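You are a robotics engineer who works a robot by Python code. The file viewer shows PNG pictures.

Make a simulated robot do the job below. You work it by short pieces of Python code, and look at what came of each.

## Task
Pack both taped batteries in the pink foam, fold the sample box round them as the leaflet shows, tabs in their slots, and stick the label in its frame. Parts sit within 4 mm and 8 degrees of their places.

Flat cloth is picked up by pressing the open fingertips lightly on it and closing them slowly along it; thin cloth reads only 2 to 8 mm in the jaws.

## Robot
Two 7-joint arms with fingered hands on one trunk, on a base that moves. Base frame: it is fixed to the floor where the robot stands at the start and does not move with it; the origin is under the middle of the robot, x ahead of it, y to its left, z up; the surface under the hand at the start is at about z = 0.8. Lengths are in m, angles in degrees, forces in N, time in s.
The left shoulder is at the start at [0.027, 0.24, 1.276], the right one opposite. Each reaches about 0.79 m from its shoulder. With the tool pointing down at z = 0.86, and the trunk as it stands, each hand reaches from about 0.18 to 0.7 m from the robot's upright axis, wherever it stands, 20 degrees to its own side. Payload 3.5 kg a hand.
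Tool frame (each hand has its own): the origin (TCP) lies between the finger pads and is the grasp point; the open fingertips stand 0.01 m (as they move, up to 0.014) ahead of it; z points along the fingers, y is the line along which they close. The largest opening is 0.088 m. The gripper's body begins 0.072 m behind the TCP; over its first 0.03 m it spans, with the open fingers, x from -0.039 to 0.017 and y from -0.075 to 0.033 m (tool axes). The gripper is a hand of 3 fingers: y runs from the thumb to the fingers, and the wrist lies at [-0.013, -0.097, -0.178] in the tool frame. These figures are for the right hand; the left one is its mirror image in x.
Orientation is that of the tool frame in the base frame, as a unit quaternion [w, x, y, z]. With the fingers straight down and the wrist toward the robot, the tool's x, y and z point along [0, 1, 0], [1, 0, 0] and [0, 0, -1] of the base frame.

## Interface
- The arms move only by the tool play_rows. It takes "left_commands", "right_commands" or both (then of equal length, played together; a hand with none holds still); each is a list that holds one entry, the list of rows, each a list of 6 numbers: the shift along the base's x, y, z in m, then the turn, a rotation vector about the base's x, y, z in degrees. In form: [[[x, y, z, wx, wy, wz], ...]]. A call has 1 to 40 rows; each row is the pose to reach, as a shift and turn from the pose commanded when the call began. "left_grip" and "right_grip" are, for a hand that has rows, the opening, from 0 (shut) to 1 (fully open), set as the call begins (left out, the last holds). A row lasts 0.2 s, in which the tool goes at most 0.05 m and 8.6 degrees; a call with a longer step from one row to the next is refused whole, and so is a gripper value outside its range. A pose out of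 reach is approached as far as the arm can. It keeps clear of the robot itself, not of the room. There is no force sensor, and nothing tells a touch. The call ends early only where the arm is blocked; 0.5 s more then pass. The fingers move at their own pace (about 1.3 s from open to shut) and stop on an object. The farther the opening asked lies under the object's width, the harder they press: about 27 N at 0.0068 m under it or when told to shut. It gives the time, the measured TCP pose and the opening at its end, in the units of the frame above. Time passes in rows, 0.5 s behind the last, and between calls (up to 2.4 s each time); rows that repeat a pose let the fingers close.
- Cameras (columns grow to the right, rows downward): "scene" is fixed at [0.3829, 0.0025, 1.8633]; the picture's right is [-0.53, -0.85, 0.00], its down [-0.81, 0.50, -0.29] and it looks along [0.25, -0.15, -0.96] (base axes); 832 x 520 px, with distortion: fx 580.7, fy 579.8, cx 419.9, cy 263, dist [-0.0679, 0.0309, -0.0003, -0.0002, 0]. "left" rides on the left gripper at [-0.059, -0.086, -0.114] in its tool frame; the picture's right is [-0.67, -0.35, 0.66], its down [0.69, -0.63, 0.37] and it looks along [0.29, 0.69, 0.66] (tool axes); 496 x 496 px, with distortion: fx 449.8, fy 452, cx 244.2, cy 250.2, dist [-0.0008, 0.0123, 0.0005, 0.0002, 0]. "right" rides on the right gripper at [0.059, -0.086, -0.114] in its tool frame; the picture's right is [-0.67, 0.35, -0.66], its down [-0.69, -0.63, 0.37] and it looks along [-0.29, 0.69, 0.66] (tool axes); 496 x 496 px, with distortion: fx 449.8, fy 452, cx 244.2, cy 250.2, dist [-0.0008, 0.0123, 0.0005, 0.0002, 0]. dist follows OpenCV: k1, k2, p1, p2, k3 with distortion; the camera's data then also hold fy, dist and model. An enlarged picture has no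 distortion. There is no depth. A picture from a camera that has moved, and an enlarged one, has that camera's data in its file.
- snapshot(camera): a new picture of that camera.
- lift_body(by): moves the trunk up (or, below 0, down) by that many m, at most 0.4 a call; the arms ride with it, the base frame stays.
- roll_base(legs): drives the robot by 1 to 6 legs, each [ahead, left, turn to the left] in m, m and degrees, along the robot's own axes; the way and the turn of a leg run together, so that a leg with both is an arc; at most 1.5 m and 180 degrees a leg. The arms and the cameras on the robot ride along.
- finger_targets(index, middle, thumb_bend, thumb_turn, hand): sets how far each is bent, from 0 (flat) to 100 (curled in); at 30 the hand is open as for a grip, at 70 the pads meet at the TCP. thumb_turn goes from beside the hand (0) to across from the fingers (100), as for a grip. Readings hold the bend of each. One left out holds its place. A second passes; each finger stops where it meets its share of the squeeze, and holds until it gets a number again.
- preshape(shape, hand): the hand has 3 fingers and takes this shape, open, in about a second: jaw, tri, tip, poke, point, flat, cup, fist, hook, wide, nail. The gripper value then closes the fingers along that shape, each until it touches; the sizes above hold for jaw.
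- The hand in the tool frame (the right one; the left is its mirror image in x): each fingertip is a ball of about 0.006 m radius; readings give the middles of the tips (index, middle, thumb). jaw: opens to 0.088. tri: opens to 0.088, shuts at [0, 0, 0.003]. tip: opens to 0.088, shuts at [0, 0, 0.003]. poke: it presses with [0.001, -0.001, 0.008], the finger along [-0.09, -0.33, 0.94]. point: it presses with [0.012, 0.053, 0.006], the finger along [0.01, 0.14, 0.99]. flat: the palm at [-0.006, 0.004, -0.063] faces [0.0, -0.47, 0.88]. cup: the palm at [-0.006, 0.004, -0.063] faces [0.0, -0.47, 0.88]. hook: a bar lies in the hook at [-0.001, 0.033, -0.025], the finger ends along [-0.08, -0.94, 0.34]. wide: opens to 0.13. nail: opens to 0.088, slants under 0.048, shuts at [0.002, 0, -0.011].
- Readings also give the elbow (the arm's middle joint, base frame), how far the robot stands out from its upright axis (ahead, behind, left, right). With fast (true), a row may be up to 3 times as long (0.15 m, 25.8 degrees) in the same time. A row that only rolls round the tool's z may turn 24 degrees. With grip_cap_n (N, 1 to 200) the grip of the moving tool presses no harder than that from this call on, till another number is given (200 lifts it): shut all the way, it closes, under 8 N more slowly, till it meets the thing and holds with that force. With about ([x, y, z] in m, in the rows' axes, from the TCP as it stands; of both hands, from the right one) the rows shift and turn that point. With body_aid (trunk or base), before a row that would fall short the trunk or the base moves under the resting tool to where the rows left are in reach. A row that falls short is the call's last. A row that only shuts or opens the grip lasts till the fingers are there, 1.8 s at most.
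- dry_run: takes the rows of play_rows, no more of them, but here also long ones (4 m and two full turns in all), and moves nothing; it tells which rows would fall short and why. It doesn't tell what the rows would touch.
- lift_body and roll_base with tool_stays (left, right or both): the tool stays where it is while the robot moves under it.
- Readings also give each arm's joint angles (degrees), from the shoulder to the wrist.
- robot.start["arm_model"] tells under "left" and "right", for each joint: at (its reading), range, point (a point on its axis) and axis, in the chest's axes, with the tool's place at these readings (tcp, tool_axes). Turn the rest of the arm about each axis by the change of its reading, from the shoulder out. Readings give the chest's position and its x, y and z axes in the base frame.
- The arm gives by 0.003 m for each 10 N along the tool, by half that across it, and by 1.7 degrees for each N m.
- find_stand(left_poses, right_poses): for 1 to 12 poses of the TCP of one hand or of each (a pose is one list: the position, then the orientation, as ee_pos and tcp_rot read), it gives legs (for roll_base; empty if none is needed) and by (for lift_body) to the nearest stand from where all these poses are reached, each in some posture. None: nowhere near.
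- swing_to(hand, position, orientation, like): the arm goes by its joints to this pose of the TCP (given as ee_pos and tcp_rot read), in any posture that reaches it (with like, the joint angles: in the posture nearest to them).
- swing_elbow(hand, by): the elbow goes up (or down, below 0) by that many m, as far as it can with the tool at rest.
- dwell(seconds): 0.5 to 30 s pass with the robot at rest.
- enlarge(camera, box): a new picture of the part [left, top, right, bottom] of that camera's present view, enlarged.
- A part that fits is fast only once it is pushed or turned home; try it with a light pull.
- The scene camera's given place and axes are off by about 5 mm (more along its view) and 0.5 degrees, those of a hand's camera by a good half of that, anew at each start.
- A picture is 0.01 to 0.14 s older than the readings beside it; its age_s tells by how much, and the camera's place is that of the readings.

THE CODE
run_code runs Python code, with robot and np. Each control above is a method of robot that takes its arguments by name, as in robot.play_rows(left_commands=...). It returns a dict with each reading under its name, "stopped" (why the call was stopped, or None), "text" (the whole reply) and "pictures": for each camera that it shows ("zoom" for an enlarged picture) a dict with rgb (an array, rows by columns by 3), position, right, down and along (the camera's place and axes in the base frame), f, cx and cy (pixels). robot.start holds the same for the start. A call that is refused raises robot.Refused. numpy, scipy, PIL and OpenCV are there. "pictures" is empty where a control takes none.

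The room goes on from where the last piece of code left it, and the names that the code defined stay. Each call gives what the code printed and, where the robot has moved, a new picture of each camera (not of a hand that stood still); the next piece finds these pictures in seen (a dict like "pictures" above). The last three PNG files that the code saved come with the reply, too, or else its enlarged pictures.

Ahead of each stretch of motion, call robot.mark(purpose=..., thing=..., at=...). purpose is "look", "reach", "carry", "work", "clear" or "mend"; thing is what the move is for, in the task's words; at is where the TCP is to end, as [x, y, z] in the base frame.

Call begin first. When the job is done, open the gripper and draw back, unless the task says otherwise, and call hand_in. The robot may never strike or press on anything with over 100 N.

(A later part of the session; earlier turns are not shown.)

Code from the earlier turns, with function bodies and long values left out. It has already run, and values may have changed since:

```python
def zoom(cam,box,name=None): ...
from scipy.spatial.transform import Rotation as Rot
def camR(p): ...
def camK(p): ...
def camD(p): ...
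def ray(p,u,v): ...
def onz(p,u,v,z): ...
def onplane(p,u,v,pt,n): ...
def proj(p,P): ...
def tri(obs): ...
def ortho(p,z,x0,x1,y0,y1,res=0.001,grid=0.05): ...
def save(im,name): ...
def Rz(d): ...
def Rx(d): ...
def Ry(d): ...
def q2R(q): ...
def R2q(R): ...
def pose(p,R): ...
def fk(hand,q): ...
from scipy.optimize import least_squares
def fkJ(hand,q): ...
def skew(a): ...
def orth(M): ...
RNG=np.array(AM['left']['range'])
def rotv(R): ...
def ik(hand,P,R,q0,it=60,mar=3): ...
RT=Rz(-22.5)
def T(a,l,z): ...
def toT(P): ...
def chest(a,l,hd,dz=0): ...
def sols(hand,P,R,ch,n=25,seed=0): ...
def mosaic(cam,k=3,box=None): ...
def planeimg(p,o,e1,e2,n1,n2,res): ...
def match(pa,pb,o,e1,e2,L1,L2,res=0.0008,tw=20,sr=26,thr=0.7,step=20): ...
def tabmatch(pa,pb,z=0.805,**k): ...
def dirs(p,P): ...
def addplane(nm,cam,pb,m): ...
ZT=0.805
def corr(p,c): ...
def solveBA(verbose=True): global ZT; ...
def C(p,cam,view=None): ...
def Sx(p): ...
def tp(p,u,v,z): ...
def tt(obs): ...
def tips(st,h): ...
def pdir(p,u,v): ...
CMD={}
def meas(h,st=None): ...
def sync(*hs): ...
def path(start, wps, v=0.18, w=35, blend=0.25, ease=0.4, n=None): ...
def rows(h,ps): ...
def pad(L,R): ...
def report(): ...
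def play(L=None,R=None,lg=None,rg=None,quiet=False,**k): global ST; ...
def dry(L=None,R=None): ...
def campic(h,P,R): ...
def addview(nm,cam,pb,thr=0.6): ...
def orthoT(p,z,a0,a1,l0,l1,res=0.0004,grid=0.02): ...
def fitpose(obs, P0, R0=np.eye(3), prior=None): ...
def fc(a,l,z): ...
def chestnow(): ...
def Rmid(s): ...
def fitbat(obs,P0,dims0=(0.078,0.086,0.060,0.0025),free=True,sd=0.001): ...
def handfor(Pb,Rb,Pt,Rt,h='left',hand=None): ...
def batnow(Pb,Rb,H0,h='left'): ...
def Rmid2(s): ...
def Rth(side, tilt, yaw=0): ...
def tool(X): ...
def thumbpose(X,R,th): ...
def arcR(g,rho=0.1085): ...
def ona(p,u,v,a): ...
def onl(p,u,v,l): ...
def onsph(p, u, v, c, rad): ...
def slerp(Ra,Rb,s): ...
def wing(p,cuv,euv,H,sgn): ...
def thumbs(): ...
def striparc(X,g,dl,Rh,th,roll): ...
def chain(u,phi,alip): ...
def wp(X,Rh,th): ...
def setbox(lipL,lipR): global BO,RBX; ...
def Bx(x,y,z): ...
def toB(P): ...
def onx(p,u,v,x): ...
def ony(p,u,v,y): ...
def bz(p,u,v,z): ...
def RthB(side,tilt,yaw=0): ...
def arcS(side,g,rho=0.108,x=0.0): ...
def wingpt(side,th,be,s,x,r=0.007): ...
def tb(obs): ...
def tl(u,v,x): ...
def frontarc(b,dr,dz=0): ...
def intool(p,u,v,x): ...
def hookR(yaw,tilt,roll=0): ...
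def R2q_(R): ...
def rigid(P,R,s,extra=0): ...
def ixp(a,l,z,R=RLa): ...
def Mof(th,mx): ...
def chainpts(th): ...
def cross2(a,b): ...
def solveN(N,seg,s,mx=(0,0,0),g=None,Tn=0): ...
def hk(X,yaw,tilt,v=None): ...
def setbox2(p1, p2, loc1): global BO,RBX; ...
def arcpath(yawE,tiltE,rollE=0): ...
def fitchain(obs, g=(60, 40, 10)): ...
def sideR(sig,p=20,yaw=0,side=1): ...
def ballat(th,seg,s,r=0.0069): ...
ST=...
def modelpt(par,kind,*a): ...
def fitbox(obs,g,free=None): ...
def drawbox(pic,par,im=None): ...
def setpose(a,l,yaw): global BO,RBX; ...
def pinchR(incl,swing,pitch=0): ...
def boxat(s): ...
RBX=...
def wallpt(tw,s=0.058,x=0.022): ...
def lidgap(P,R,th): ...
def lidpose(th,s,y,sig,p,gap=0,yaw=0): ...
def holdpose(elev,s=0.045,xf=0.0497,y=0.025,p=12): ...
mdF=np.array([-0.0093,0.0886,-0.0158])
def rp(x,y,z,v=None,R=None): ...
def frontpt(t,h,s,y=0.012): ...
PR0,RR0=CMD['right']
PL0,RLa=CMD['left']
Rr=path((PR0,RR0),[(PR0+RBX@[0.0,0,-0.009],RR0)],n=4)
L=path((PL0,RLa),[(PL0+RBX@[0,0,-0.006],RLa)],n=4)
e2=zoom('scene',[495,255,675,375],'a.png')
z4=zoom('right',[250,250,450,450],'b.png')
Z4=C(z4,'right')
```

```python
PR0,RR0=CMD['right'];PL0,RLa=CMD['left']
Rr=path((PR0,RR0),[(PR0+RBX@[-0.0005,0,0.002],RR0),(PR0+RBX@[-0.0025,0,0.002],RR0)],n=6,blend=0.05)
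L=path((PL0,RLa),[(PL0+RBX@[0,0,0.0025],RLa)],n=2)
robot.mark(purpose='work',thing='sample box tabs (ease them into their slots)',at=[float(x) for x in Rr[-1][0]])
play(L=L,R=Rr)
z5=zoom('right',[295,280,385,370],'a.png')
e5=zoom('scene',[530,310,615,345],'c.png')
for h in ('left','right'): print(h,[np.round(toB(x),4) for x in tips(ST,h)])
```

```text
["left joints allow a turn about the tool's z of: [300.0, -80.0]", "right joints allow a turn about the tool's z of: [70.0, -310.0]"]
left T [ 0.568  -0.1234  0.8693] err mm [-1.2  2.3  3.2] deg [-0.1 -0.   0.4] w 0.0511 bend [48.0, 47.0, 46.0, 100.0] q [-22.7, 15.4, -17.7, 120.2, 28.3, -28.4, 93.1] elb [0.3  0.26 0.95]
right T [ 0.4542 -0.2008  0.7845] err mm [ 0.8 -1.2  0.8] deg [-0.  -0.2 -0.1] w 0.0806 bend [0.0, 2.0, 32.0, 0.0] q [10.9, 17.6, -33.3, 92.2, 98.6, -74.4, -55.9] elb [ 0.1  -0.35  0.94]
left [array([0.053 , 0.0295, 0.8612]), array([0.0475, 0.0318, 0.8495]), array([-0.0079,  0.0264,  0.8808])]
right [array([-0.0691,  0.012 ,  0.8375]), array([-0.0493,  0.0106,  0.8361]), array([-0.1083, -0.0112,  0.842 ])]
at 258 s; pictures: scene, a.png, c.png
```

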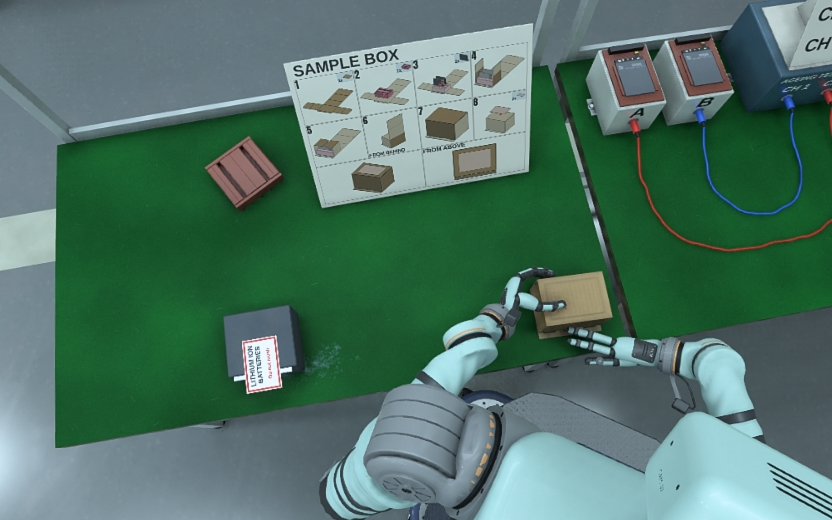

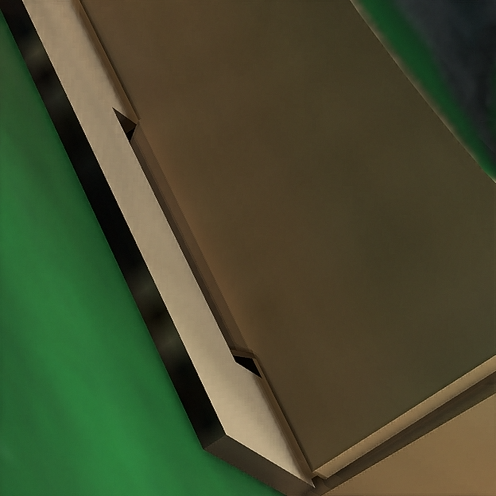

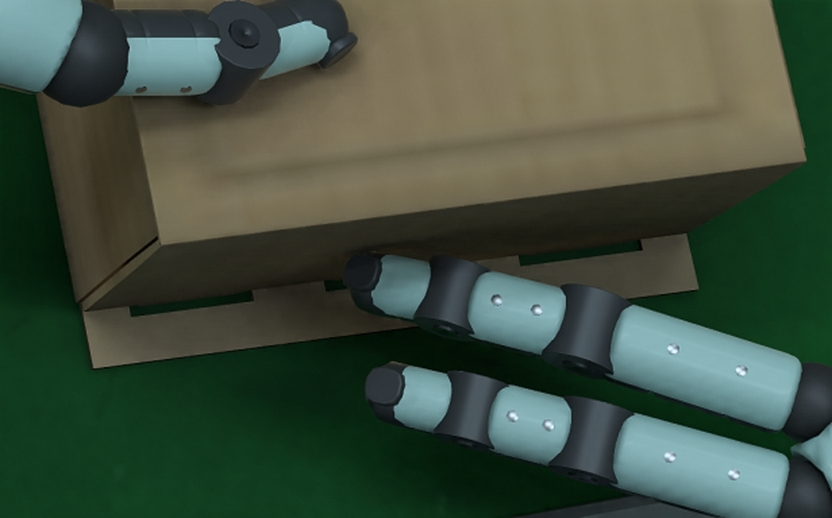

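```python
PR0,RR0=CMD['right'];PL0,RLa=CMD['left']
L=path((PL0,RLa),[(PL0+RBX@[0.001,0,-0.004],RLa)],n=3)
Rr=[(PR0+RBX@[0,0,-0.001],RR0)]*3+path((PR0+RBX@[0,0,-0.001],RR0),[(PR0+RBX@[-0.010,-0.002,0],RR0,0.02),(PR0+RBX@[-0.018,-0.035,0.008],RR0,0.07)],blend=0.15,ease=0.3)
robot.mark(purpose='work',thing='sample box tabs (press them home)',at=[float(x) for x in L[-1][0]])
play(L=L,R=Rr)
z5=zoom('right',[200,150,400,400],'a.png')
e5=zoom('scene',[520,262,630,345],'c.png')
for h in ('left','right'): print(h,[np.round(toB(x),4) for x in tips(ST,h)])
```

```text
["left joints allow a turn about the tool's z of: [310.0, -80.0]", "right joints allow a turn about the tool's z of: [80.0, -300.0]"]
left T [ 0.5677 -0.1247  0.8666] err mm [-2.5  1.   4.5] deg [-0.5  0.1  0.4] w 0.0514 bend [48.0, 47.0, 46.0, 100.0] q [-22.2, 15.9, -17.8, 119.3, 28.8, -27.6, 93.1] elb [0.3  0.27 0.96]
right T [ 0.4343 -0.2343  0.7934] err mm [ 0.1 -0.4  1.7] deg [ 0.1 -0.1 -0.2] w 0.0806 bend [0.0, 0.0, 32.0, 0.0] q [9.6, 22.1, -30.2, 94.8, 103.8, -77.7, -56.3] elb [ 0.09 -0.37  0.95]
left [array([0.0528, 0.0282, 0.8584]), array([0.0473, 0.0304, 0.8468]), array([-0.0069,  0.0254,  0.8784])]
right [array([-0.0877, -0.0224,  0.8465]), array([-0.0675, -0.0218,  0.8462]), array([-0.1269, -0.0455,  0.851 ])]
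at 261 s; pictures: scene, right, a.png, c.png
```

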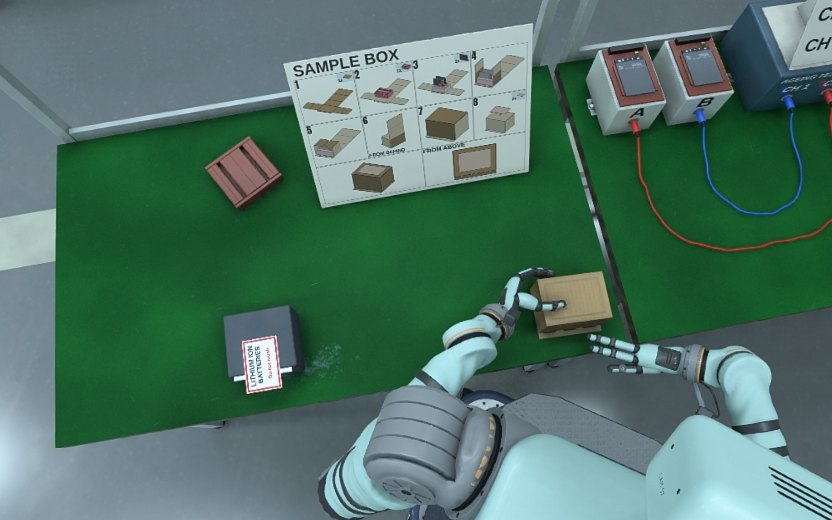

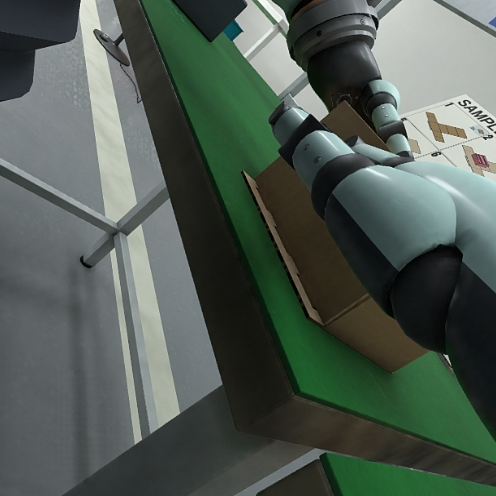

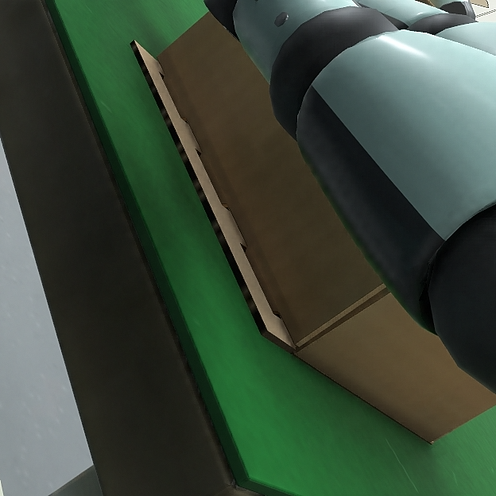

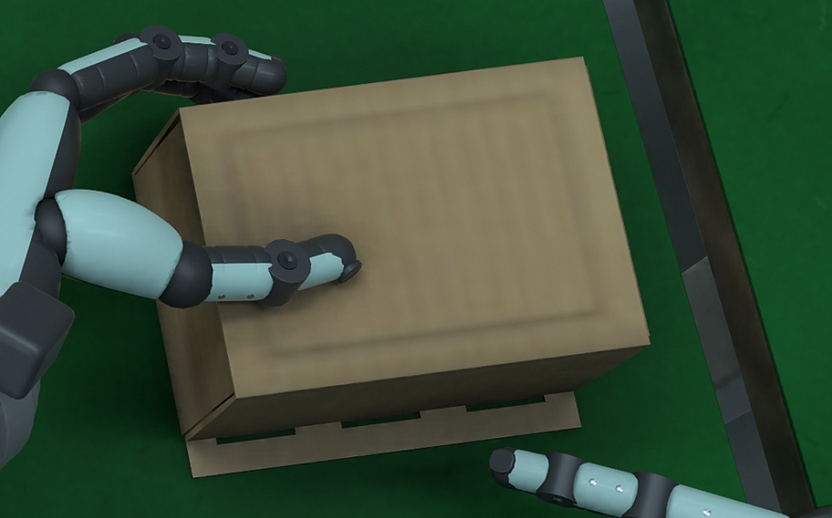

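```python
PL0,RLa=CMD['left']
L=path((PL0,RLa),[(PL0+RBX@[0.005,0,0.017],RLa)],v=0.02,ease=0.3)
robot.mark(purpose='clear',thing='sample box lid',at=[float(x) for x in L[-1][0]])
play(L=L)
z5=zoom('right',[200,150,400,400],'a.png')
e5=zoom('scene',[520,262,630,345],'c.png')
for h in ('left','right'): print(h,[np.round(toB(x),4) for x in tips(ST,h)])
```

```text
["left joints allow a turn about the tool's z of: [310.0, -70.0]"]
left T [ 0.5744 -0.1245  0.8818] err mm [-0.8  1.4  2.7] deg [ 0.  -0.3  0.3] w 0.0469 bend [48.0, 48.0, 49.0, 100.0] q [-21.9, 15.4, -16.6, 122.1, 29.2, -31.7, 94.4] elb [0.3  0.26 0.96]
right T [ 0.435  -0.2354  0.7927] err mm [ 0.7 -1.4  1. ] deg [ 0.1 -0.1 -0.2] w 0.0806 bend [0.0, 0.0, 32.0, 0.0] q [9.5, 22.2, -30.2, 94.9, 103.8, -77.7, -56.3] elb [ 0.09 -0.37  0.95]
left [array([0.0595, 0.0287, 0.8739]), array([0.054 , 0.031 , 0.8622]), array([0.0019, 0.0272, 0.8916])]
right [array([-0.087 , -0.0234,  0.8458]), array([-0.0669, -0.0228,  0.8455]), array([-0.1263, -0.0465,  0.8503])]
at 262 s; pictures: scene, left, a.png, c.png
```

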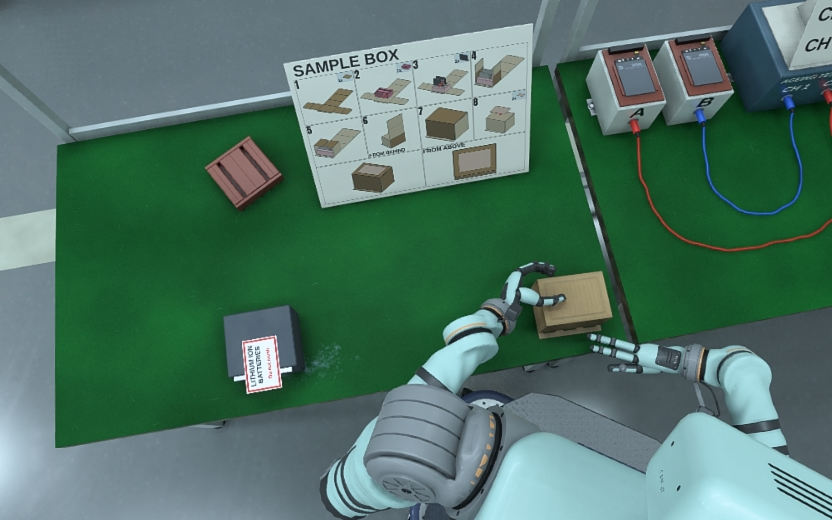

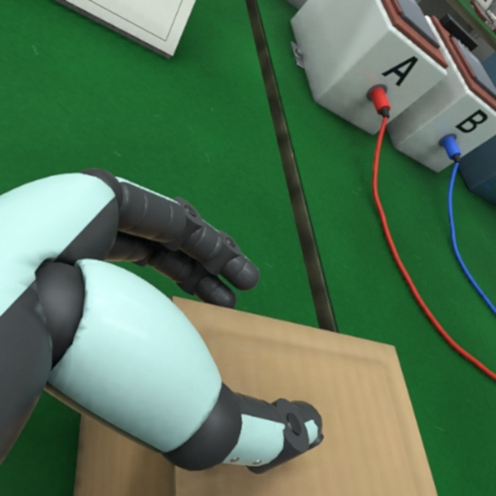

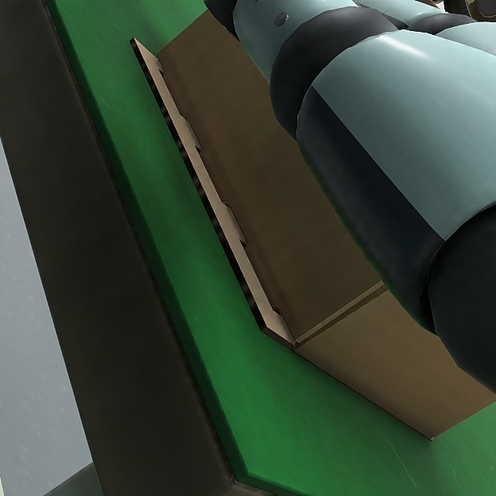

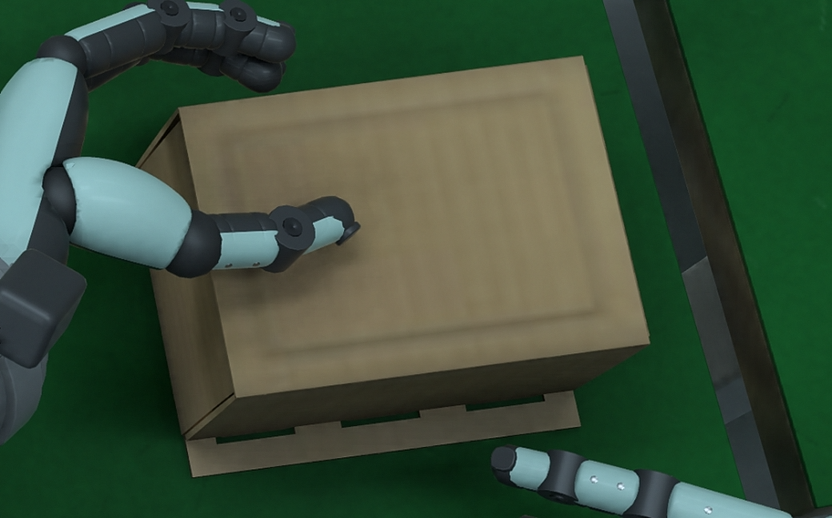

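```python
lb=zoom('scene',[205,295,325,405],'a.png')
lf=zoom('scene',[420,135,510,190],'b.png')
lf2=zoom('scene',[470,85,535,145],'c.png')
print(lb['rgb'].shape)
```

```text
(518, 832, 3)
at 262 s; pictures: a.png, b.png, c.png
```

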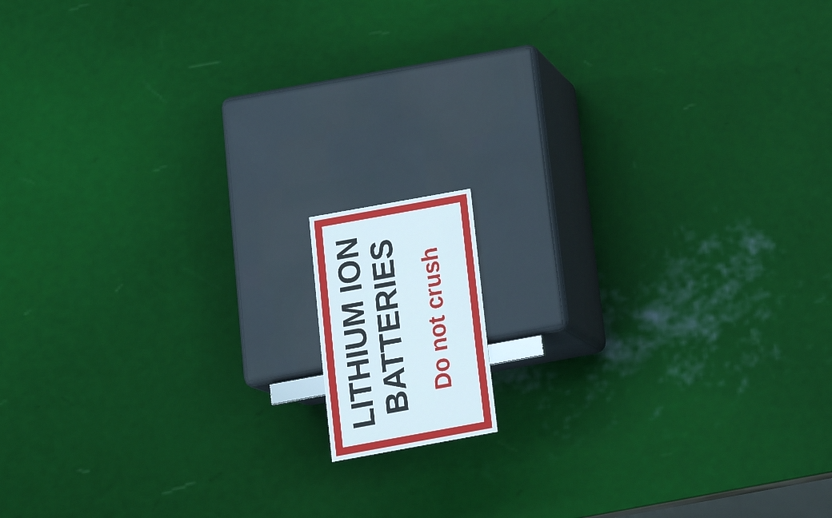

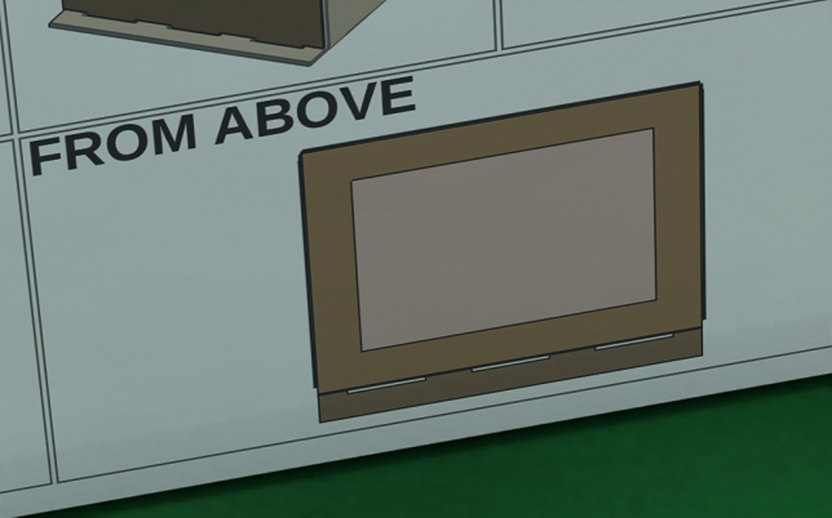

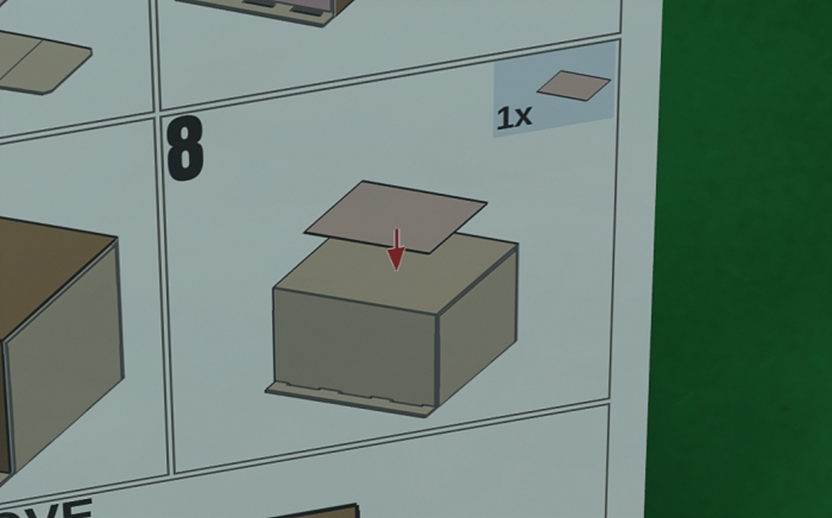

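```python
LBp=Sx(lb);E5=Sx(e5)
lc_=[(309,216),(471,189),(497,432),(332,462)]
for z_ in (0.872,0.877,0.882):
    Q=np.array([tp(LBp,u,v,z_) for u,v in lc_]);print(z_,np.round(Q[:,:2],4).tolist(),np.round([np.linalg.norm(Q[i]-Q[(i+1)%4]) for i in range(4)],4))
b_=tp(LBp,604,350,ZT);print('disp bottom',b_,[np.round(tp(LBp,568,329,z_),4) for z_ in (0.865,0.872,0.88)])
print('bar',[np.round(tp(LBp,u,v,0.875),4) for u,v in [(269,385),(272,405),(543,355),(542,336)]])
lidc=[(178,107),(583,56),(650,343),(235,397)];frc=[(222,135),(556,93),(597,311),(272,353)]
print('lid',[np.round(bz(E5,u,v,0.8762),4) for u,v in lidc]);print('frame',[np.round(bz(E5,u,v,0.8762),4) for u,v in frc]);print('lip',np.round(bz(E5,193,477,0.8032),4),np.round(bz(E5,580,426,0.8032),4))
def pinchF(yaw,pitch):
    # z points along yaw (table frame), pitched down; y down (fingers below)
    z=np.array([np.cos(np.radians(pitch)),0,-np.sin(np.radians(pitch))]);y=np.array([-np.sin(np.radians(pitch)),0,-np.cos(np.radians(pitch))])
    return RT@Rz(yaw)@np.stack([np.cross(y,z),y,z],1)
for stand in [(0.11,0.06,-5),(0.10,0.08,-10),(0.08,0.10,-12),(0.196,-0.036,-33.6)]:
    ch=chest(*stand,-0.045) 
    print(stand,np.round(toT(ch[0]),3))
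    for nm,h,P,R in [('pick','left',T(0.477,0.39,0.877),pinchF(0,0)),('place','left',T(0.546,-0.118,0.90),pinchF(-92,17)),('press','right',*thumbpose(Bx(0.01,-0.036,0.885),CMD['right'][1]@Rx(8),mdF))]:
        print('  ',nm,[(round(m),np.round(q).astype(int).tolist(),np.round(e,2).tolist()) for m,q,e in sols(h,P,R,ch,10)[:2]])
```

```text
0.872 [[0.5613, 0.4301], [0.5619, 0.3697], [0.4717, 0.3679], [0.4704, 0.4279]] [0.0604 0.0903 0.06   0.0909]
0.877 [[0.5602, 0.4287], [0.5608, 0.3686], [0.4711, 0.3667], [0.4698, 0.4264]] [0.0601 0.0898 0.0597 0.0905]
0.882 [[0.5592, 0.4272], [0.5598, 0.3674], [0.4705, 0.3656], [0.4692, 0.425]] [0.0598 0.0893 0.0594 0.09  ]
disp bottom [0.5051 0.3395 0.8015] [array([0.5057, 0.3402, 0.865 ]), array([0.5046, 0.3389, 0.872 ]), array([0.5034, 0.3373, 0.88  ])]
bar [array([0.5011, 0.4478, 0.875 ]), array([0.4937, 0.4472, 0.875 ]), array([0.4962, 0.3482, 0.875 ]), array([0.5031, 0.3479, 0.875 ])]
lid [array([0.0419, 0.0585, 0.8762]), array([ 0.0424, -0.0594,  0.8762]), array([-0.0419, -0.06  ,  0.8762]), array([-0.0426,  0.0579,  0.8762])]
frame [array([0.0322, 0.0475, 0.8762]), array([ 0.0326, -0.0494,  0.8762]), array([-0.0311, -0.0473,  0.8762]), array([-0.0316,  0.0453,  0.8762])]
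lip [-0.0529  0.0575  0.8032] [-0.0521 -0.0598  0.8032]
(0.11, 0.06, -5) [0.092 0.061 1.23 ]
   pick [(17, [-30, 29, -4, 127, 17, -47, -142], [0.02, 0.45, 1.0]), (17, [-30, 35, -7, 127, 13, -47, -133], [0.03, 0.47, 1.01])]
   place [(41, [85, 19, -106, 77, -75, 26, -34], [0.47, 0.25, 1.2]), (35, [55, 15, -62, 76, -129, 66, -45], [0.42, 0.28, 1.07])]
   press [(57, [23, 64, -43, 87, -68, 49, 85], [0.19, -0.44, 1.1]), (56, [44, 72, -79, 88, -28, 36, 65], [0.24, -0.45, 1.17])]
(0.1, 0.08, -10) [0.082 0.082 1.23 ]
   pick [(15, [-33, 30, -5, 129, 9, -48, -132], [0.03, 0.48, 1.01]), (15, [-33, 31, -6, 129, 8, -48, -130], [0.03, 0.48, 1.01])]
   place [(43, [84, 22, -104, 76, -80, 26, -29], [0.48, 0.26, 1.2]), (36, [55, 18, -61, 76, -128, 64, -42], [0.43, 0.29, 1.07])]
   press [(67, [32, 57, -47, 77, -70, 57, 80], [0.19, -0.41, 1.09]), (64, [51, 65, -83, 77, -31, 44, 63], [0.22, -0.42, 1.16])]
(0.08, 0.1, -12) [0.062 0.103 1.23 ]
   pick [(16, [-31, 27, -5, 128, 8, -52, -132], [0.03, 0.48, 0.99]), (16, [-31, 27, -6, 128, 8, -52, -131], [0.03, 0.48, 0.99])]
   place [(43, [83, 20, -103, 69, -74, 29, -37], [0.46, 0.26, 1.19]), (39, [58, 16, -61, 69, -125, 62, -44], [0.42, 0.28, 1.08])]
   press [(64, [54, 58, -82, 66, -35, 53, 61], [0.21, -0.39, 1.15]), (63, [38, 52, -49, 65, -71, 64, 74], [0.19, -0.38, 1.09])]
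(0.196, -0.036, -33.6) [ 0.18  -0.027  1.23 ]
   pick [(23, [-32, 88, -83, 121, 80, 105, 129], [0.45, 0.44, 1.21]), (12, [-54, 85, -56, 120, -43, -93, 6], [0.4, 0.45, 1.23])]
   place [(11, [49, 70, -88, 133, 41, -41, -132], [0.62, 0.27, 1.17]), (11, [12, 56, -42, 132, -153, 66, -17], [0.53, 0.31, 1.05])]
   press [(55, [50, 39, -73, 89, -79, 42, 101], [0.2, -0.49, 1.08]), (50, [31, 27, -43, 88, 106, -70, -44], [0.17, -0.43, 1.0])]
at 262 s; pictures: none, as the robot has not moved
```

```python
def track(h,poses,q0,ch):
    q=np.array(q0,float);out=[]
    for P,R in poses:
        q,ok,pts=ik(h,ch[1].T@(P-ch[0]),ch[1].T@R,q);out.append((ok,q.copy(),toT(ch[1]@pts[3]+ch[0])))
    return out
for stand in [(0.10,0.08,-10),(0.06,0.12,-5),(0.08,0.10,-20)]:
    ch=chest(*stand,-0.045);print(stand)
    for psi in (0,-20,20):
      for nm,P,R in [('pick',T(0.477,0.398,0.877),pinchF(psi,0)),('place',T(0.546,-0.118,0.90),pinchF(-92+psi,17))]:
        ss_=sols('left',P,R,ch,30);ss_=[s_ for s_ in ss_ if s_[0]>8]
        A=[s_ for s_ in ss_ if s_[1][5]>0];B=[s_ for s_ in ss_ if s_[1][5]<=0 and s_[1][6]>0];Cc=[s_ for s_ in ss_ if s_[1][5]<=0 and s_[1][6]<=0]
        print('  ',psi,nm,[[(round(m),np.round(q).astype(int).tolist(),np.round(e,2).tolist()) for m,q,e in G[:1]] for G in (A,B,Cc)])
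```

```text
(0.1, 0.08, -10)
   0 pick [[(15, [-28, 56, -20, 129, 147, 53, 60], [0.1, 0.56, 1.07])], [], [(16, [-34, 26, -1, 128, 15, -47, -141], [0.02, 0.46, 1.0])]]
   0 place [[(46, [71, 23, -85, 76, -104, 43, -30], [0.46, 0.28, 1.14])], [(26, [92, 18, -117, 76, 137, -16, 146], [0.47, 0.23, 1.23])], []]
   -20 pick [[(20, [-22, 80, -34, 124, 133, 32, 95], [0.17, 0.61, 1.17])], [(17, [-23, -6, 33, 124, 71, -77, 150], [0.05, 0.31, 0.95])], [(21, [-36, 52, -5, 123, 28, -25, -151], [0.06, 0.56, 1.08])]]
   -20 place [[(41, [75, 18, -88, 60, -76, 53, -77], [0.46, 0.25, 1.15])], [(36, [71, 17, -80, 60, 124, -59, 136], [0.46, 0.26, 1.13])], []]
   20 pick [[(15, [-26, 29, -15, 129, 134, 73, 42], [0.06, 0.47, 0.99])], [], [(15, [-29, 1, 1, 129, -4, -59, -135], [0.03, 0.34, 0.96])]]
   20 place [[(34, [87, 20, -107, 85, -130, 28, 40], [0.48, 0.25, 1.21])], [], [(38, [79, 22, -98, 85, 66, -36, -134], [0.47, 0.27, 1.18])]]
(0.06, 0.12, -5)
   0 pick [[(19, [10, 66, -57, 125, 143, 70, 73], [0.17, 0.62, 1.09])], [], [(21, [-19, 20, -8, 123, 14, -57, -142], [0.02, 0.46, 0.96])]]
   0 place [[(25, [82, 2, -98, 43, -64, 42, -61], [0.39, 0.24, 1.16])], [(25, [82, 2, -98, 43, 138, -42, 141], [0.39, 0.24, 1.16])], []]
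   -20 pick [[(22, [32, 81, -87, 122, 135, 46, 100], [0.22, 0.63, 1.18])], [(15, [-13, -8, 24, 120, 59, -77, 154], [0.05, 0.33, 0.93])], [(24, [-16, 52, -19, 120, 25, -36, -141], [0.07, 0.59, 1.04])]]
   -20 place [[], [], []]
   20 pick [[(23, [-11, 23, -21, 121, 131, 80, 34], [0.07, 0.47, 0.95])], [], [(23, [-16, 2, -8, 121, -8, -67, -128], [0.03, 0.37, 0.93])]]
   20 place [[(29, [79, 6, -92, 59, -109, 37, -4], [0.39, 0.26, 1.16])], [], []]
(0.08, 0.1, -20)
   0 pick [[(14, [-40, 43, -9, 130, 147, 51, 53], [0.08, 0.55, 1.06])], [], [(14, [-41, 26, 1, 130, 5, -46, -127], [0.04, 0.49, 1.02])]]
   0 place [[(55, [70, 32, -85, 80, -106, 40, -23], [0.48, 0.29, 1.15])], [(25, [93, 26, -121, 80, 139, -11, 146], [0.49, 0.22, 1.25])], []]
   -20 pick [[(18, [-39, 76, -22, 126, 128, 36, 97], [0.19, 0.62, 1.17])], [(16, [-30, -7, 35, 126, 71, -70, 150], [0.04, 0.34, 0.96])], [(19, [-46, 44, 2, 125, 23, -24, -149], [0.07, 0.56, 1.08])]]
   -20 place [[(51, [73, 28, -88, 66, -75, 49, -72], [0.48, 0.26, 1.16])], [(33, [67, 27, -78, 66, 121, -56, 139], [0.48, 0.27, 1.14])], []]
   20 pick [[(13, [-34, -6, 7, 131, 143, 57, 14], [0.03, 0.33, 0.97])], [(11, [43, 74, -111, 133, 28, -118, 5], [0.4, 0.52, 1.16])], [(13, [-34, 4, 2, 131, -9, -62, -122], [0.03, 0.38, 0.97])]]
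   20 place [[(27, [83, 29, -105, 89, -137, 31, 44], [0.49, 0.25, 1.21])], [], [(42, [73, 31, -91, 89, 63, -42, -130], [0.49, 0.28, 1.16])]]
at 262 s; pictures: none, as the robot has not moved
```

```python
def bestB(P,R,ch,seeds):
    best=(-1,None)
    for q0 in seeds:
        q,ok,pts=ik('left',ch[1].T@(P-ch[0]),ch[1].T@R,q0)
        if ok and q[5]<0 and q[6]>0:
            m=min(np.minimum(q-RNG[:,0],RNG[:,1]-q).min(),99)
            if m>best[0]: best=(m,q)
    return best
sp=[[-25,q2,30-q2,122,65,-65,145] for q2 in (-15,-8,0,8,16,26)];sl=[[q1,22,-q1-10,65,120,-56,139] for q1 in (30,45,60,70)]
res=[]
for a_ in (0.04,0.08,0.11):
  for l_ in (0.02,0.07,0.12):
    for hd in (-25,-12,0):
      ch=chest(a_,l_,hd,-0.045)
      for psi in (-18,-30):
        m1,q1=bestB(T(0.477,0.398,0.877),pinchF(psi,0),ch,sp);m2,q2=bestB(T(0.546,-0.118,0.90),pinchF(-92+psi,17),ch,sl)
        if q1 is not None and q2 is not None: res.append((min(m1,m2),a_,l_,hd,psi,np.round(q1).astype(int).tolist(),np.round(q2).astype(int).tolist()))
res.sort(key=lambda x:-x[0])
for r_ in res[:14]: print(round(r_[0]),*r_[1:])
```

```text
32 0.04 0.02 -25 -30 [-33, 16, 42, 108, 97, -67, 140] [54, 38, -56, 67, 122, -79, 129]
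31 0.11 0.02 -12 -30 [-33, 20, 30, 113, 95, -66, 140] [63, 28, -71, 70, 123, -71, 131]
30 0.08 0.02 -12 -30 [-33, 32, 21, 109, 94, -52, 142] [61, 22, -61, 59, 121, -81, 128]
30 0.08 0.02 -25 -30 [-34, 7, 48, 112, 99, -76, 137] [57, 45, -69, 79, 123, -65, 132]
27 0.11 0.02 -25 -30 [-39, 4, 48, 114, 102, -76, 134] [61, 48, -78, 87, 123, -55, 133]
27 0.04 0.07 -25 -30 [-30, 7, 42, 115, 87, -72, 145] [58, 30, -57, 57, 121, -79, 129]
27 0.11 0.02 0 -30 [-13, 11, 31, 109, 89, -88, 145] [71, 9, -76, 48, 133, -76, 120]
27 0.04 0.02 -12 -30 [-25, 33, 21, 105, 92, -55, 145] [65, 15, -58, 39, 125, -87, 119]
26 0.08 0.02 -25 -18 [-39, 4, 42, 118, 85, -61, 146] [62, 50, -80, 88, 117, -47, 143]
26 0.08 0.07 -12 -30 [-21, 4, 36, 117, 84, -83, 146] [68, 14, -69, 46, 128, -76, 123]
25 0.08 0.07 -25 -30 [-39, 7, 38, 119, 90, -65, 141] [60, 36, -69, 71, 123, -66, 133]
25 0.11 0.07 -12 -30 [-37, 26, 18, 119, 83, -51, 147] [66, 18, -72, 59, 124, -71, 130]
24 0.11 0.02 -12 -18 [-27, 2, 38, 119, 81, -73, 148] [67, 33, -82, 80, 118, -53, 142]
23 0.08 0.02 0 -30 [-8, 11, 31, 106, 86, -88, 146] [74, 0, -73, 27, 138, -84, 112]
at 262 s; pictures: none, as the robot has not moved
```

```python
PL0,RLa=CMD['left']
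L=path((PL0,RLa),[(PL0+RBX@[0.006,0.02,0.02],RLa,0.08),(PL0+RBX@[0.02,0.085,0.04],slerp(RLa,pinchF(-60,15),0.3),0.13)],blend=0.2,ease=0.4)
d=robot.dry_run(left_commands=rows('left',L))['text'];print(len(L),d[:60])
x_,y_,h_=ST['robot x, y, heading'];cur=toT([x_,y_,0]);hd0=h_+22.5;print(cur,hd0)
tgt=np.array([0.09,0.02,0]);turn=-18-hd0
dv=Rz(-(hd0+turn/2))@(tgt-cur);leg=[float(dv[0]),float(dv[1]),float(turn)];print(leg)
if d.startswith('every'):
    robot.mark(purpose='clear',thing='sample box',at=[float(x) for x in L[-1][0]])
    play(L=L,quiet=True)
    robot.mark(purpose='reach',thing='label',at=[float(x) for x in T(0.45,0.41,0.88)])
    ST=robot.roll_base(legs=[leg],tool_stays='right');print(ST['stopped'],ST['robot x, y, heading'],toT(ST['robot x, y, heading'][:2]+[0]))
    sync('left');report()
    e5=zoom('scene',[520,262,630,345],'a.png');lb=zoom('scene',[205,295,325,405],'b.png')
```

```text
8 every row is in reach
left fingertips at the last pose, as n
[ 0.1957 -0.036   0.    ] -33.6
[-0.1194809892935782, 0.0043999992680293825, 15.600000000000001]
["left joints allow a turn about the tool's z of: [340.0, -50.0]"]
None [0.0928, -0.0118, -40.2] [0.0903 0.0246 0.    ]
left T [0.4742 0.1235 0.9208] err mm [0. 0. 0.] deg [0. 0. 0.] w 0.0488 bend [48.0, 48.0, 48.0, 100.0] q [-29.4, 16.1, -2.4, 135.8, 44.1, -52.9, 117.9] elb [0.07 0.36 0.97]
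right T [ 0.4337 -0.233   0.7939] err mm [-0.6  1.   2.2] deg [ 0.1 -0.  -0.2] w 0.0806 bend [0.0, 0.0, 32.0, 0.0] q [13.8, 27.4, -18.6, 82.8, 111.9, -75.2, -60.9] elb [ 0.09 -0.37  0.97]
at 268 s; pictures: scene, left, a.png, b.png
```

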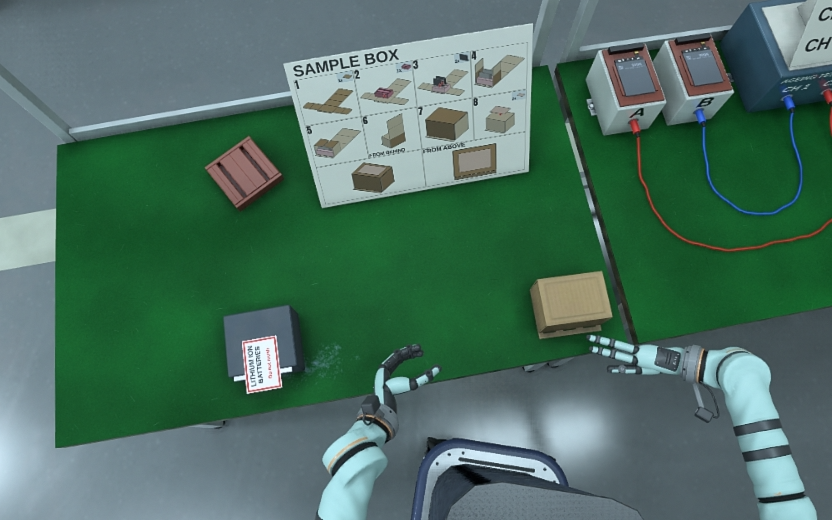

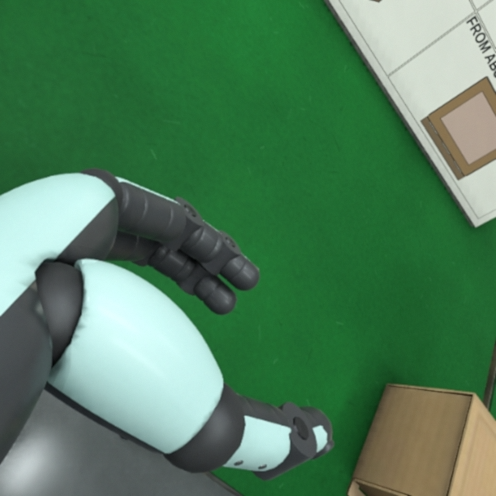

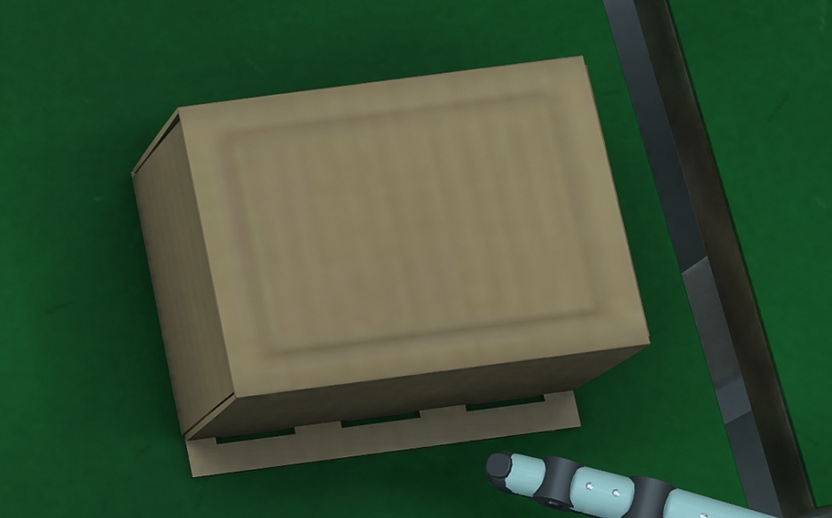

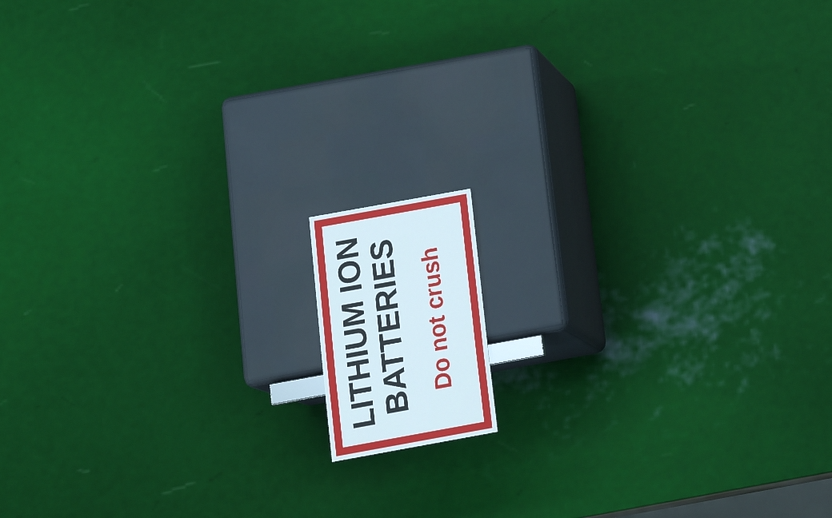

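```python
RK=pinchF(-24,0)
Ptip=T(0.4815,0.3968,0.877);PK=Ptip-0.003*RK[:,2]
Ppre=PK-0.042*RK[:,2]
PL0,RLa=CMD['left']
L=path((PL0,RLa),[(T(0.425,0.30,0.895),slerp(RLa,RK,0.75)),(Ppre-0.008*RK[:,2],RK,0.14),(Ppre,RK,0.06)],v=0.2,w=40,blend=0.3,ease=0.5)
for P,R in L: print(np.round(toT(P),3),end=' ')
d=robot.dry_run(left_commands=rows('left',L+[(Ppre*0.5+PK*0.5,RK),(PK,RK)]))['text'];print(len(L),d[:400])
if d.startswith('every'):
    robot.mark(purpose='reach',thing='label',at=[float(x) for x in Ppre])
    play(L=L,lg=0.22)
    print(ST['left_fingertips'])
    lb=zoom('scene',[205,310,325,420],'b.png')
```

```text
[0.473 0.129 0.92 ] [0.468 0.145 0.918] [0.461 0.171 0.914] [0.453 0.199 0.91 ] [0.445 0.227 0.906] [0.438 0.255 0.902] [0.431 0.282 0.898] [0.427 0.31  0.893] [0.428 0.337 0.889] [0.429 0.364 0.885] [0.431 0.39  0.881] [0.435 0.408 0.878] [0.439 0.414 0.877] [0.44  0.415 0.877] 14 every row is in reach
left fingertips at the last pose, as now bent (base frame): [[0.602, 0.185, 0.846], [0.591, 0.176, 0.846], [0.598, 0.182, 0.909]]
["left joints allow a turn about the tool's z of: [360.0, -70.0]"]
left T [0.4421 0.417  0.8768] err mm [ 1.7  1.9 -0.2] deg [ 0.   0.  -0.2] w 0.0276 bend [57.0, 57.0, 57.0, 100.0] q [-51.2, 31.2, 23.3, 114.5, 101.7, -35.2, 130.3] elb [0.01 0.44 1.08]
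right T [ 0.4341 -0.2333  0.7922] err mm [-0.1  0.6  0.5] deg [ 0.  -0.  -0.2] w 0.0806 bend [0.0, 0.0, 32.0, 0.0] q [13.8, 27.3, -18.6, 82.4, 111.8, -75.2, -61.2] elb [ 0.09 -0.37  0.97]
[[-0.004, 0.0199, 0.0041], [0.0089, 0.0198, 0.0032], [-0.0005, -0.0204, 0.0025]]
at 271 s; pictures: scene, left, b.png
```

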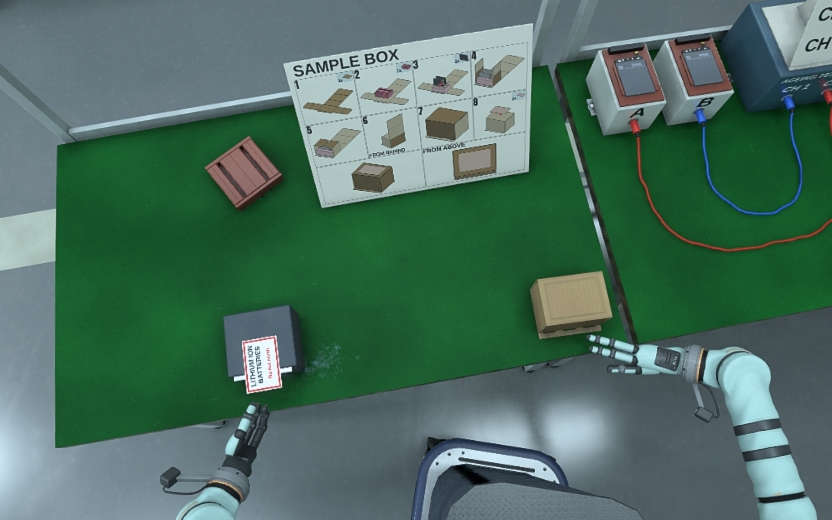

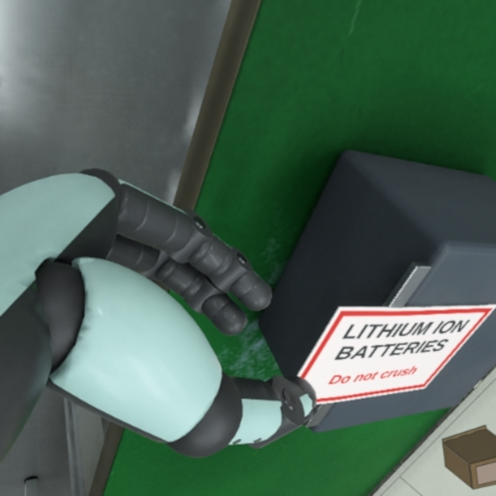

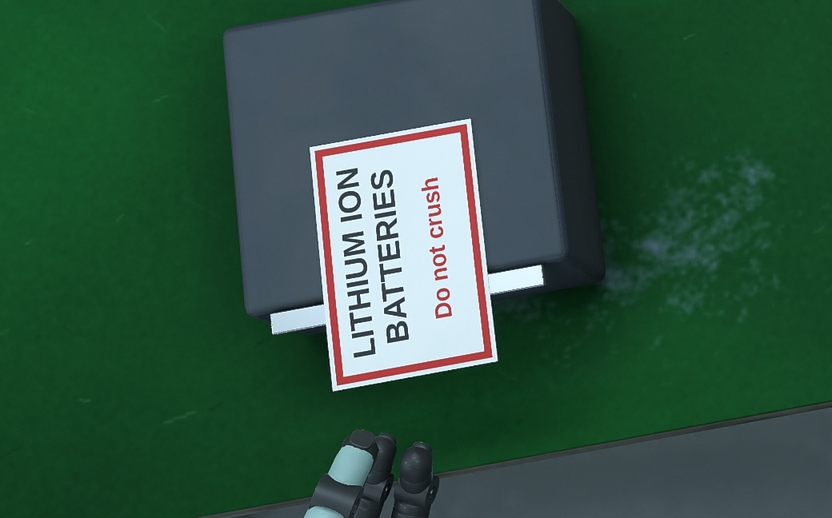

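```python
z1=zoom('left',[290,250,496,456],'a.png');LBp=Sx(lb);PLc=C(seen['left'],'left');P0,R0=meas('left')
print('near-left',tt([(LBp,333,391),(PLc,336,306)]),'far-right',tt([(LBp,471,119),(PLc,427,392)]))
print('bar left',tt([(LBp,272,334),(PLc,416,265)]))
print('tips readings',[np.round(toT(x),4) for x in tips(ST,'left')])
tp_=tips(ST,'left')
print('tips seen',np.round(tp(LBp,360,448,tp_[2][2]),4),np.round(tp(LBp,416,459,tp_[1][2]),4))
print('label by left cam only',[np.round(tp(PLc,u,v,0.877),4) for u,v in [(336,306),(427,392)]])
```

```text
near-left (array([0.471 , 0.4279, 0.8739]), np.float64(1.02)) far-right (array([0.5619, 0.3698, 0.8791]), np.float64(2.08))
bar left (array([0.495 , 0.4489, 0.8747]), np.float64(1.58))
tips readings [array([0.4474, 0.419 , 0.8569]), array([0.4413, 0.4076, 0.857 ]), array([0.4446, 0.4164, 0.8972])]
tips seen [0.4464 0.4125 0.8972] [0.4432 0.4037 0.857 ]
label by left cam only [array([0.4683, 0.4314, 0.877 ]), array([0.5697, 0.3665, 0.877 ])]
at 271 s; pictures: a.png
```

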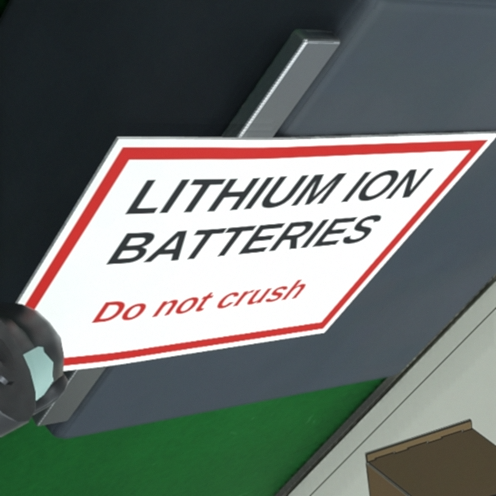

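```python
Z1c=C(z1,'left')
LC=np.array([[-0.045,0.03,0],[0.045,0.03,0],[0.045,-0.03,0],[-0.045,-0.03,0]])
def labelfit(pts,edges,P0_,R0_,free=6):
    def pose_(x):
        x=np.r_[x,np.zeros(6-len(x))];return P0_+x[:3],R0_@Rz(x[3])@Ry(x[4])@Rx(x[5])
    def res(x):
        P,R=pose_(x);out=[]
        for pic,u,v,i in pts:
            X=P+R@LC[i];out+=list((proj(pic,X)[0]-[u,v])/pic['f']*np.linalg.norm(X-pic['position'])*1000)
        for pic,u,v,i,j in edges:
            a_,b_=proj(pic,np.array([P+R@LC[i],P+R@LC[j]]));t=(b_-a_)/np.linalg.norm(b_-a_);out.append(cross2(t,np.array([u,v])-a_)/pic['f']*np.linalg.norm(P-pic['position'])*1000)
        return out
    r_=least_squares(res,np.zeros(free),x_scale=np.array([.001,.001,.001,1,1,1])[:free]);return pose_(r_.x),np.round(r_.fun,1)
(Pl,Rl),rs=labelfit([(Z1c,117,138,0),(Z1c,326,330,2)],[(Z1c,480,133,0,1),(Z1c,494,141,1,2),(Z1c,66,372,2,3),(Z1c,19,303,3,0)],T(0.5155,0.3976,0.877),RT,4)
print(np.round(toT(Pl),4),Rot.from_matrix(RT.T@Rl).as_euler('zyx',degrees=True),rs)
(Pl2,Rl2),rs=labelfit([(Z1c,117,138,0),(Z1c,326,330,2)],[(Z1c,480,133,0,1),(Z1c,494,141,1,2),(Z1c,66,372,2,3),(Z1c,19,303,3,0)],T(0.5155,0.3976,0.877),RT,6)
print(np.round(toT(Pl2),4),Rot.from_matrix(RT.T@Rl2).as_euler('zyx',degrees=True),rs)
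print([np.round(proj(PLc,x)[0]) for x in tips(ST,'left')])
```

```text
[0.5131 0.404  0.8795] [ 1.3883  0.     -0.    ] [ 0.3  0.4 -0.2  0.3  0.7 -0.2  0.1  0. ]
[0.5146 0.4028 0.8786] [ 1.5861 -0.5152  0.054 ] [ 0.2  0.4  0.   0.4  0.4 -0.  -0.3  0.1]
[array([251., 292.]), array([227., 314.]), array([287., 388.])]
at 271 s; pictures: none, as the robot has not moved
```

```python
Ptip=T(0.4802,0.4006,0.8785);PK=Ptip-0.003*RK[:,2]
L=path(CMD['left'],[(PK,RK)],v=0.06,ease=0.4)
robot.mark(purpose='reach',thing='label',at=[float(x) for x in PK])
play(L=L,quiet=True)
print([np.round(toT(x),4) for x in tips(ST,'left')])
play(L=[CMD['left']],lg=0.0,grip_cap_n=10)
print(ST['left_fingertips'],[np.round(toT(x),4) for x in tips(ST,'left')])
lb=zoom('scene',[205,310,325,420],'b.png')
```

```text
["left joints allow a turn about the tool's z of: [360.0, -70.0]"]
[array([0.4831, 0.4036, 0.8571]), array([0.477 , 0.3922, 0.8572]), array([0.4802, 0.401 , 0.8974])]
["left joints allow a turn about the tool's z of: [360.0, -70.0]"]
left T [0.4775 0.4015 0.8769] err mm [ 0.  -0.3 -1.6] deg [0.1 0.1 0.2] w 0.0 bend [70.0, 71.0, 69.0, 100.0] q [-46.3, 35.1, 20.4, 114.3, 92.0, -32.9, 141.3] elb [0.04 0.46 1.07]
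right T [ 0.4342 -0.2333  0.7921] err mm [-0.   0.7  0.4] deg [ 0.  -0.  -0.2] w 0.0806 bend [0.0, 0.0, 32.0, 0.0] q [13.8, 27.3, -18.6, 82.4, 111.8, -75.2, -61.2] elb [ 0.09 -0.37  0.97]
[[-0.0053, 0.0016, 0.003], [0.009, 0.0031, 0.003], [0.0001, -0.007, 0.0023]] [array([0.4824, 0.4051, 0.8753]), array([0.4766, 0.3921, 0.8738]), array([0.4796, 0.4005, 0.8839])]
at 274 s; pictures: scene, left, b.png
```

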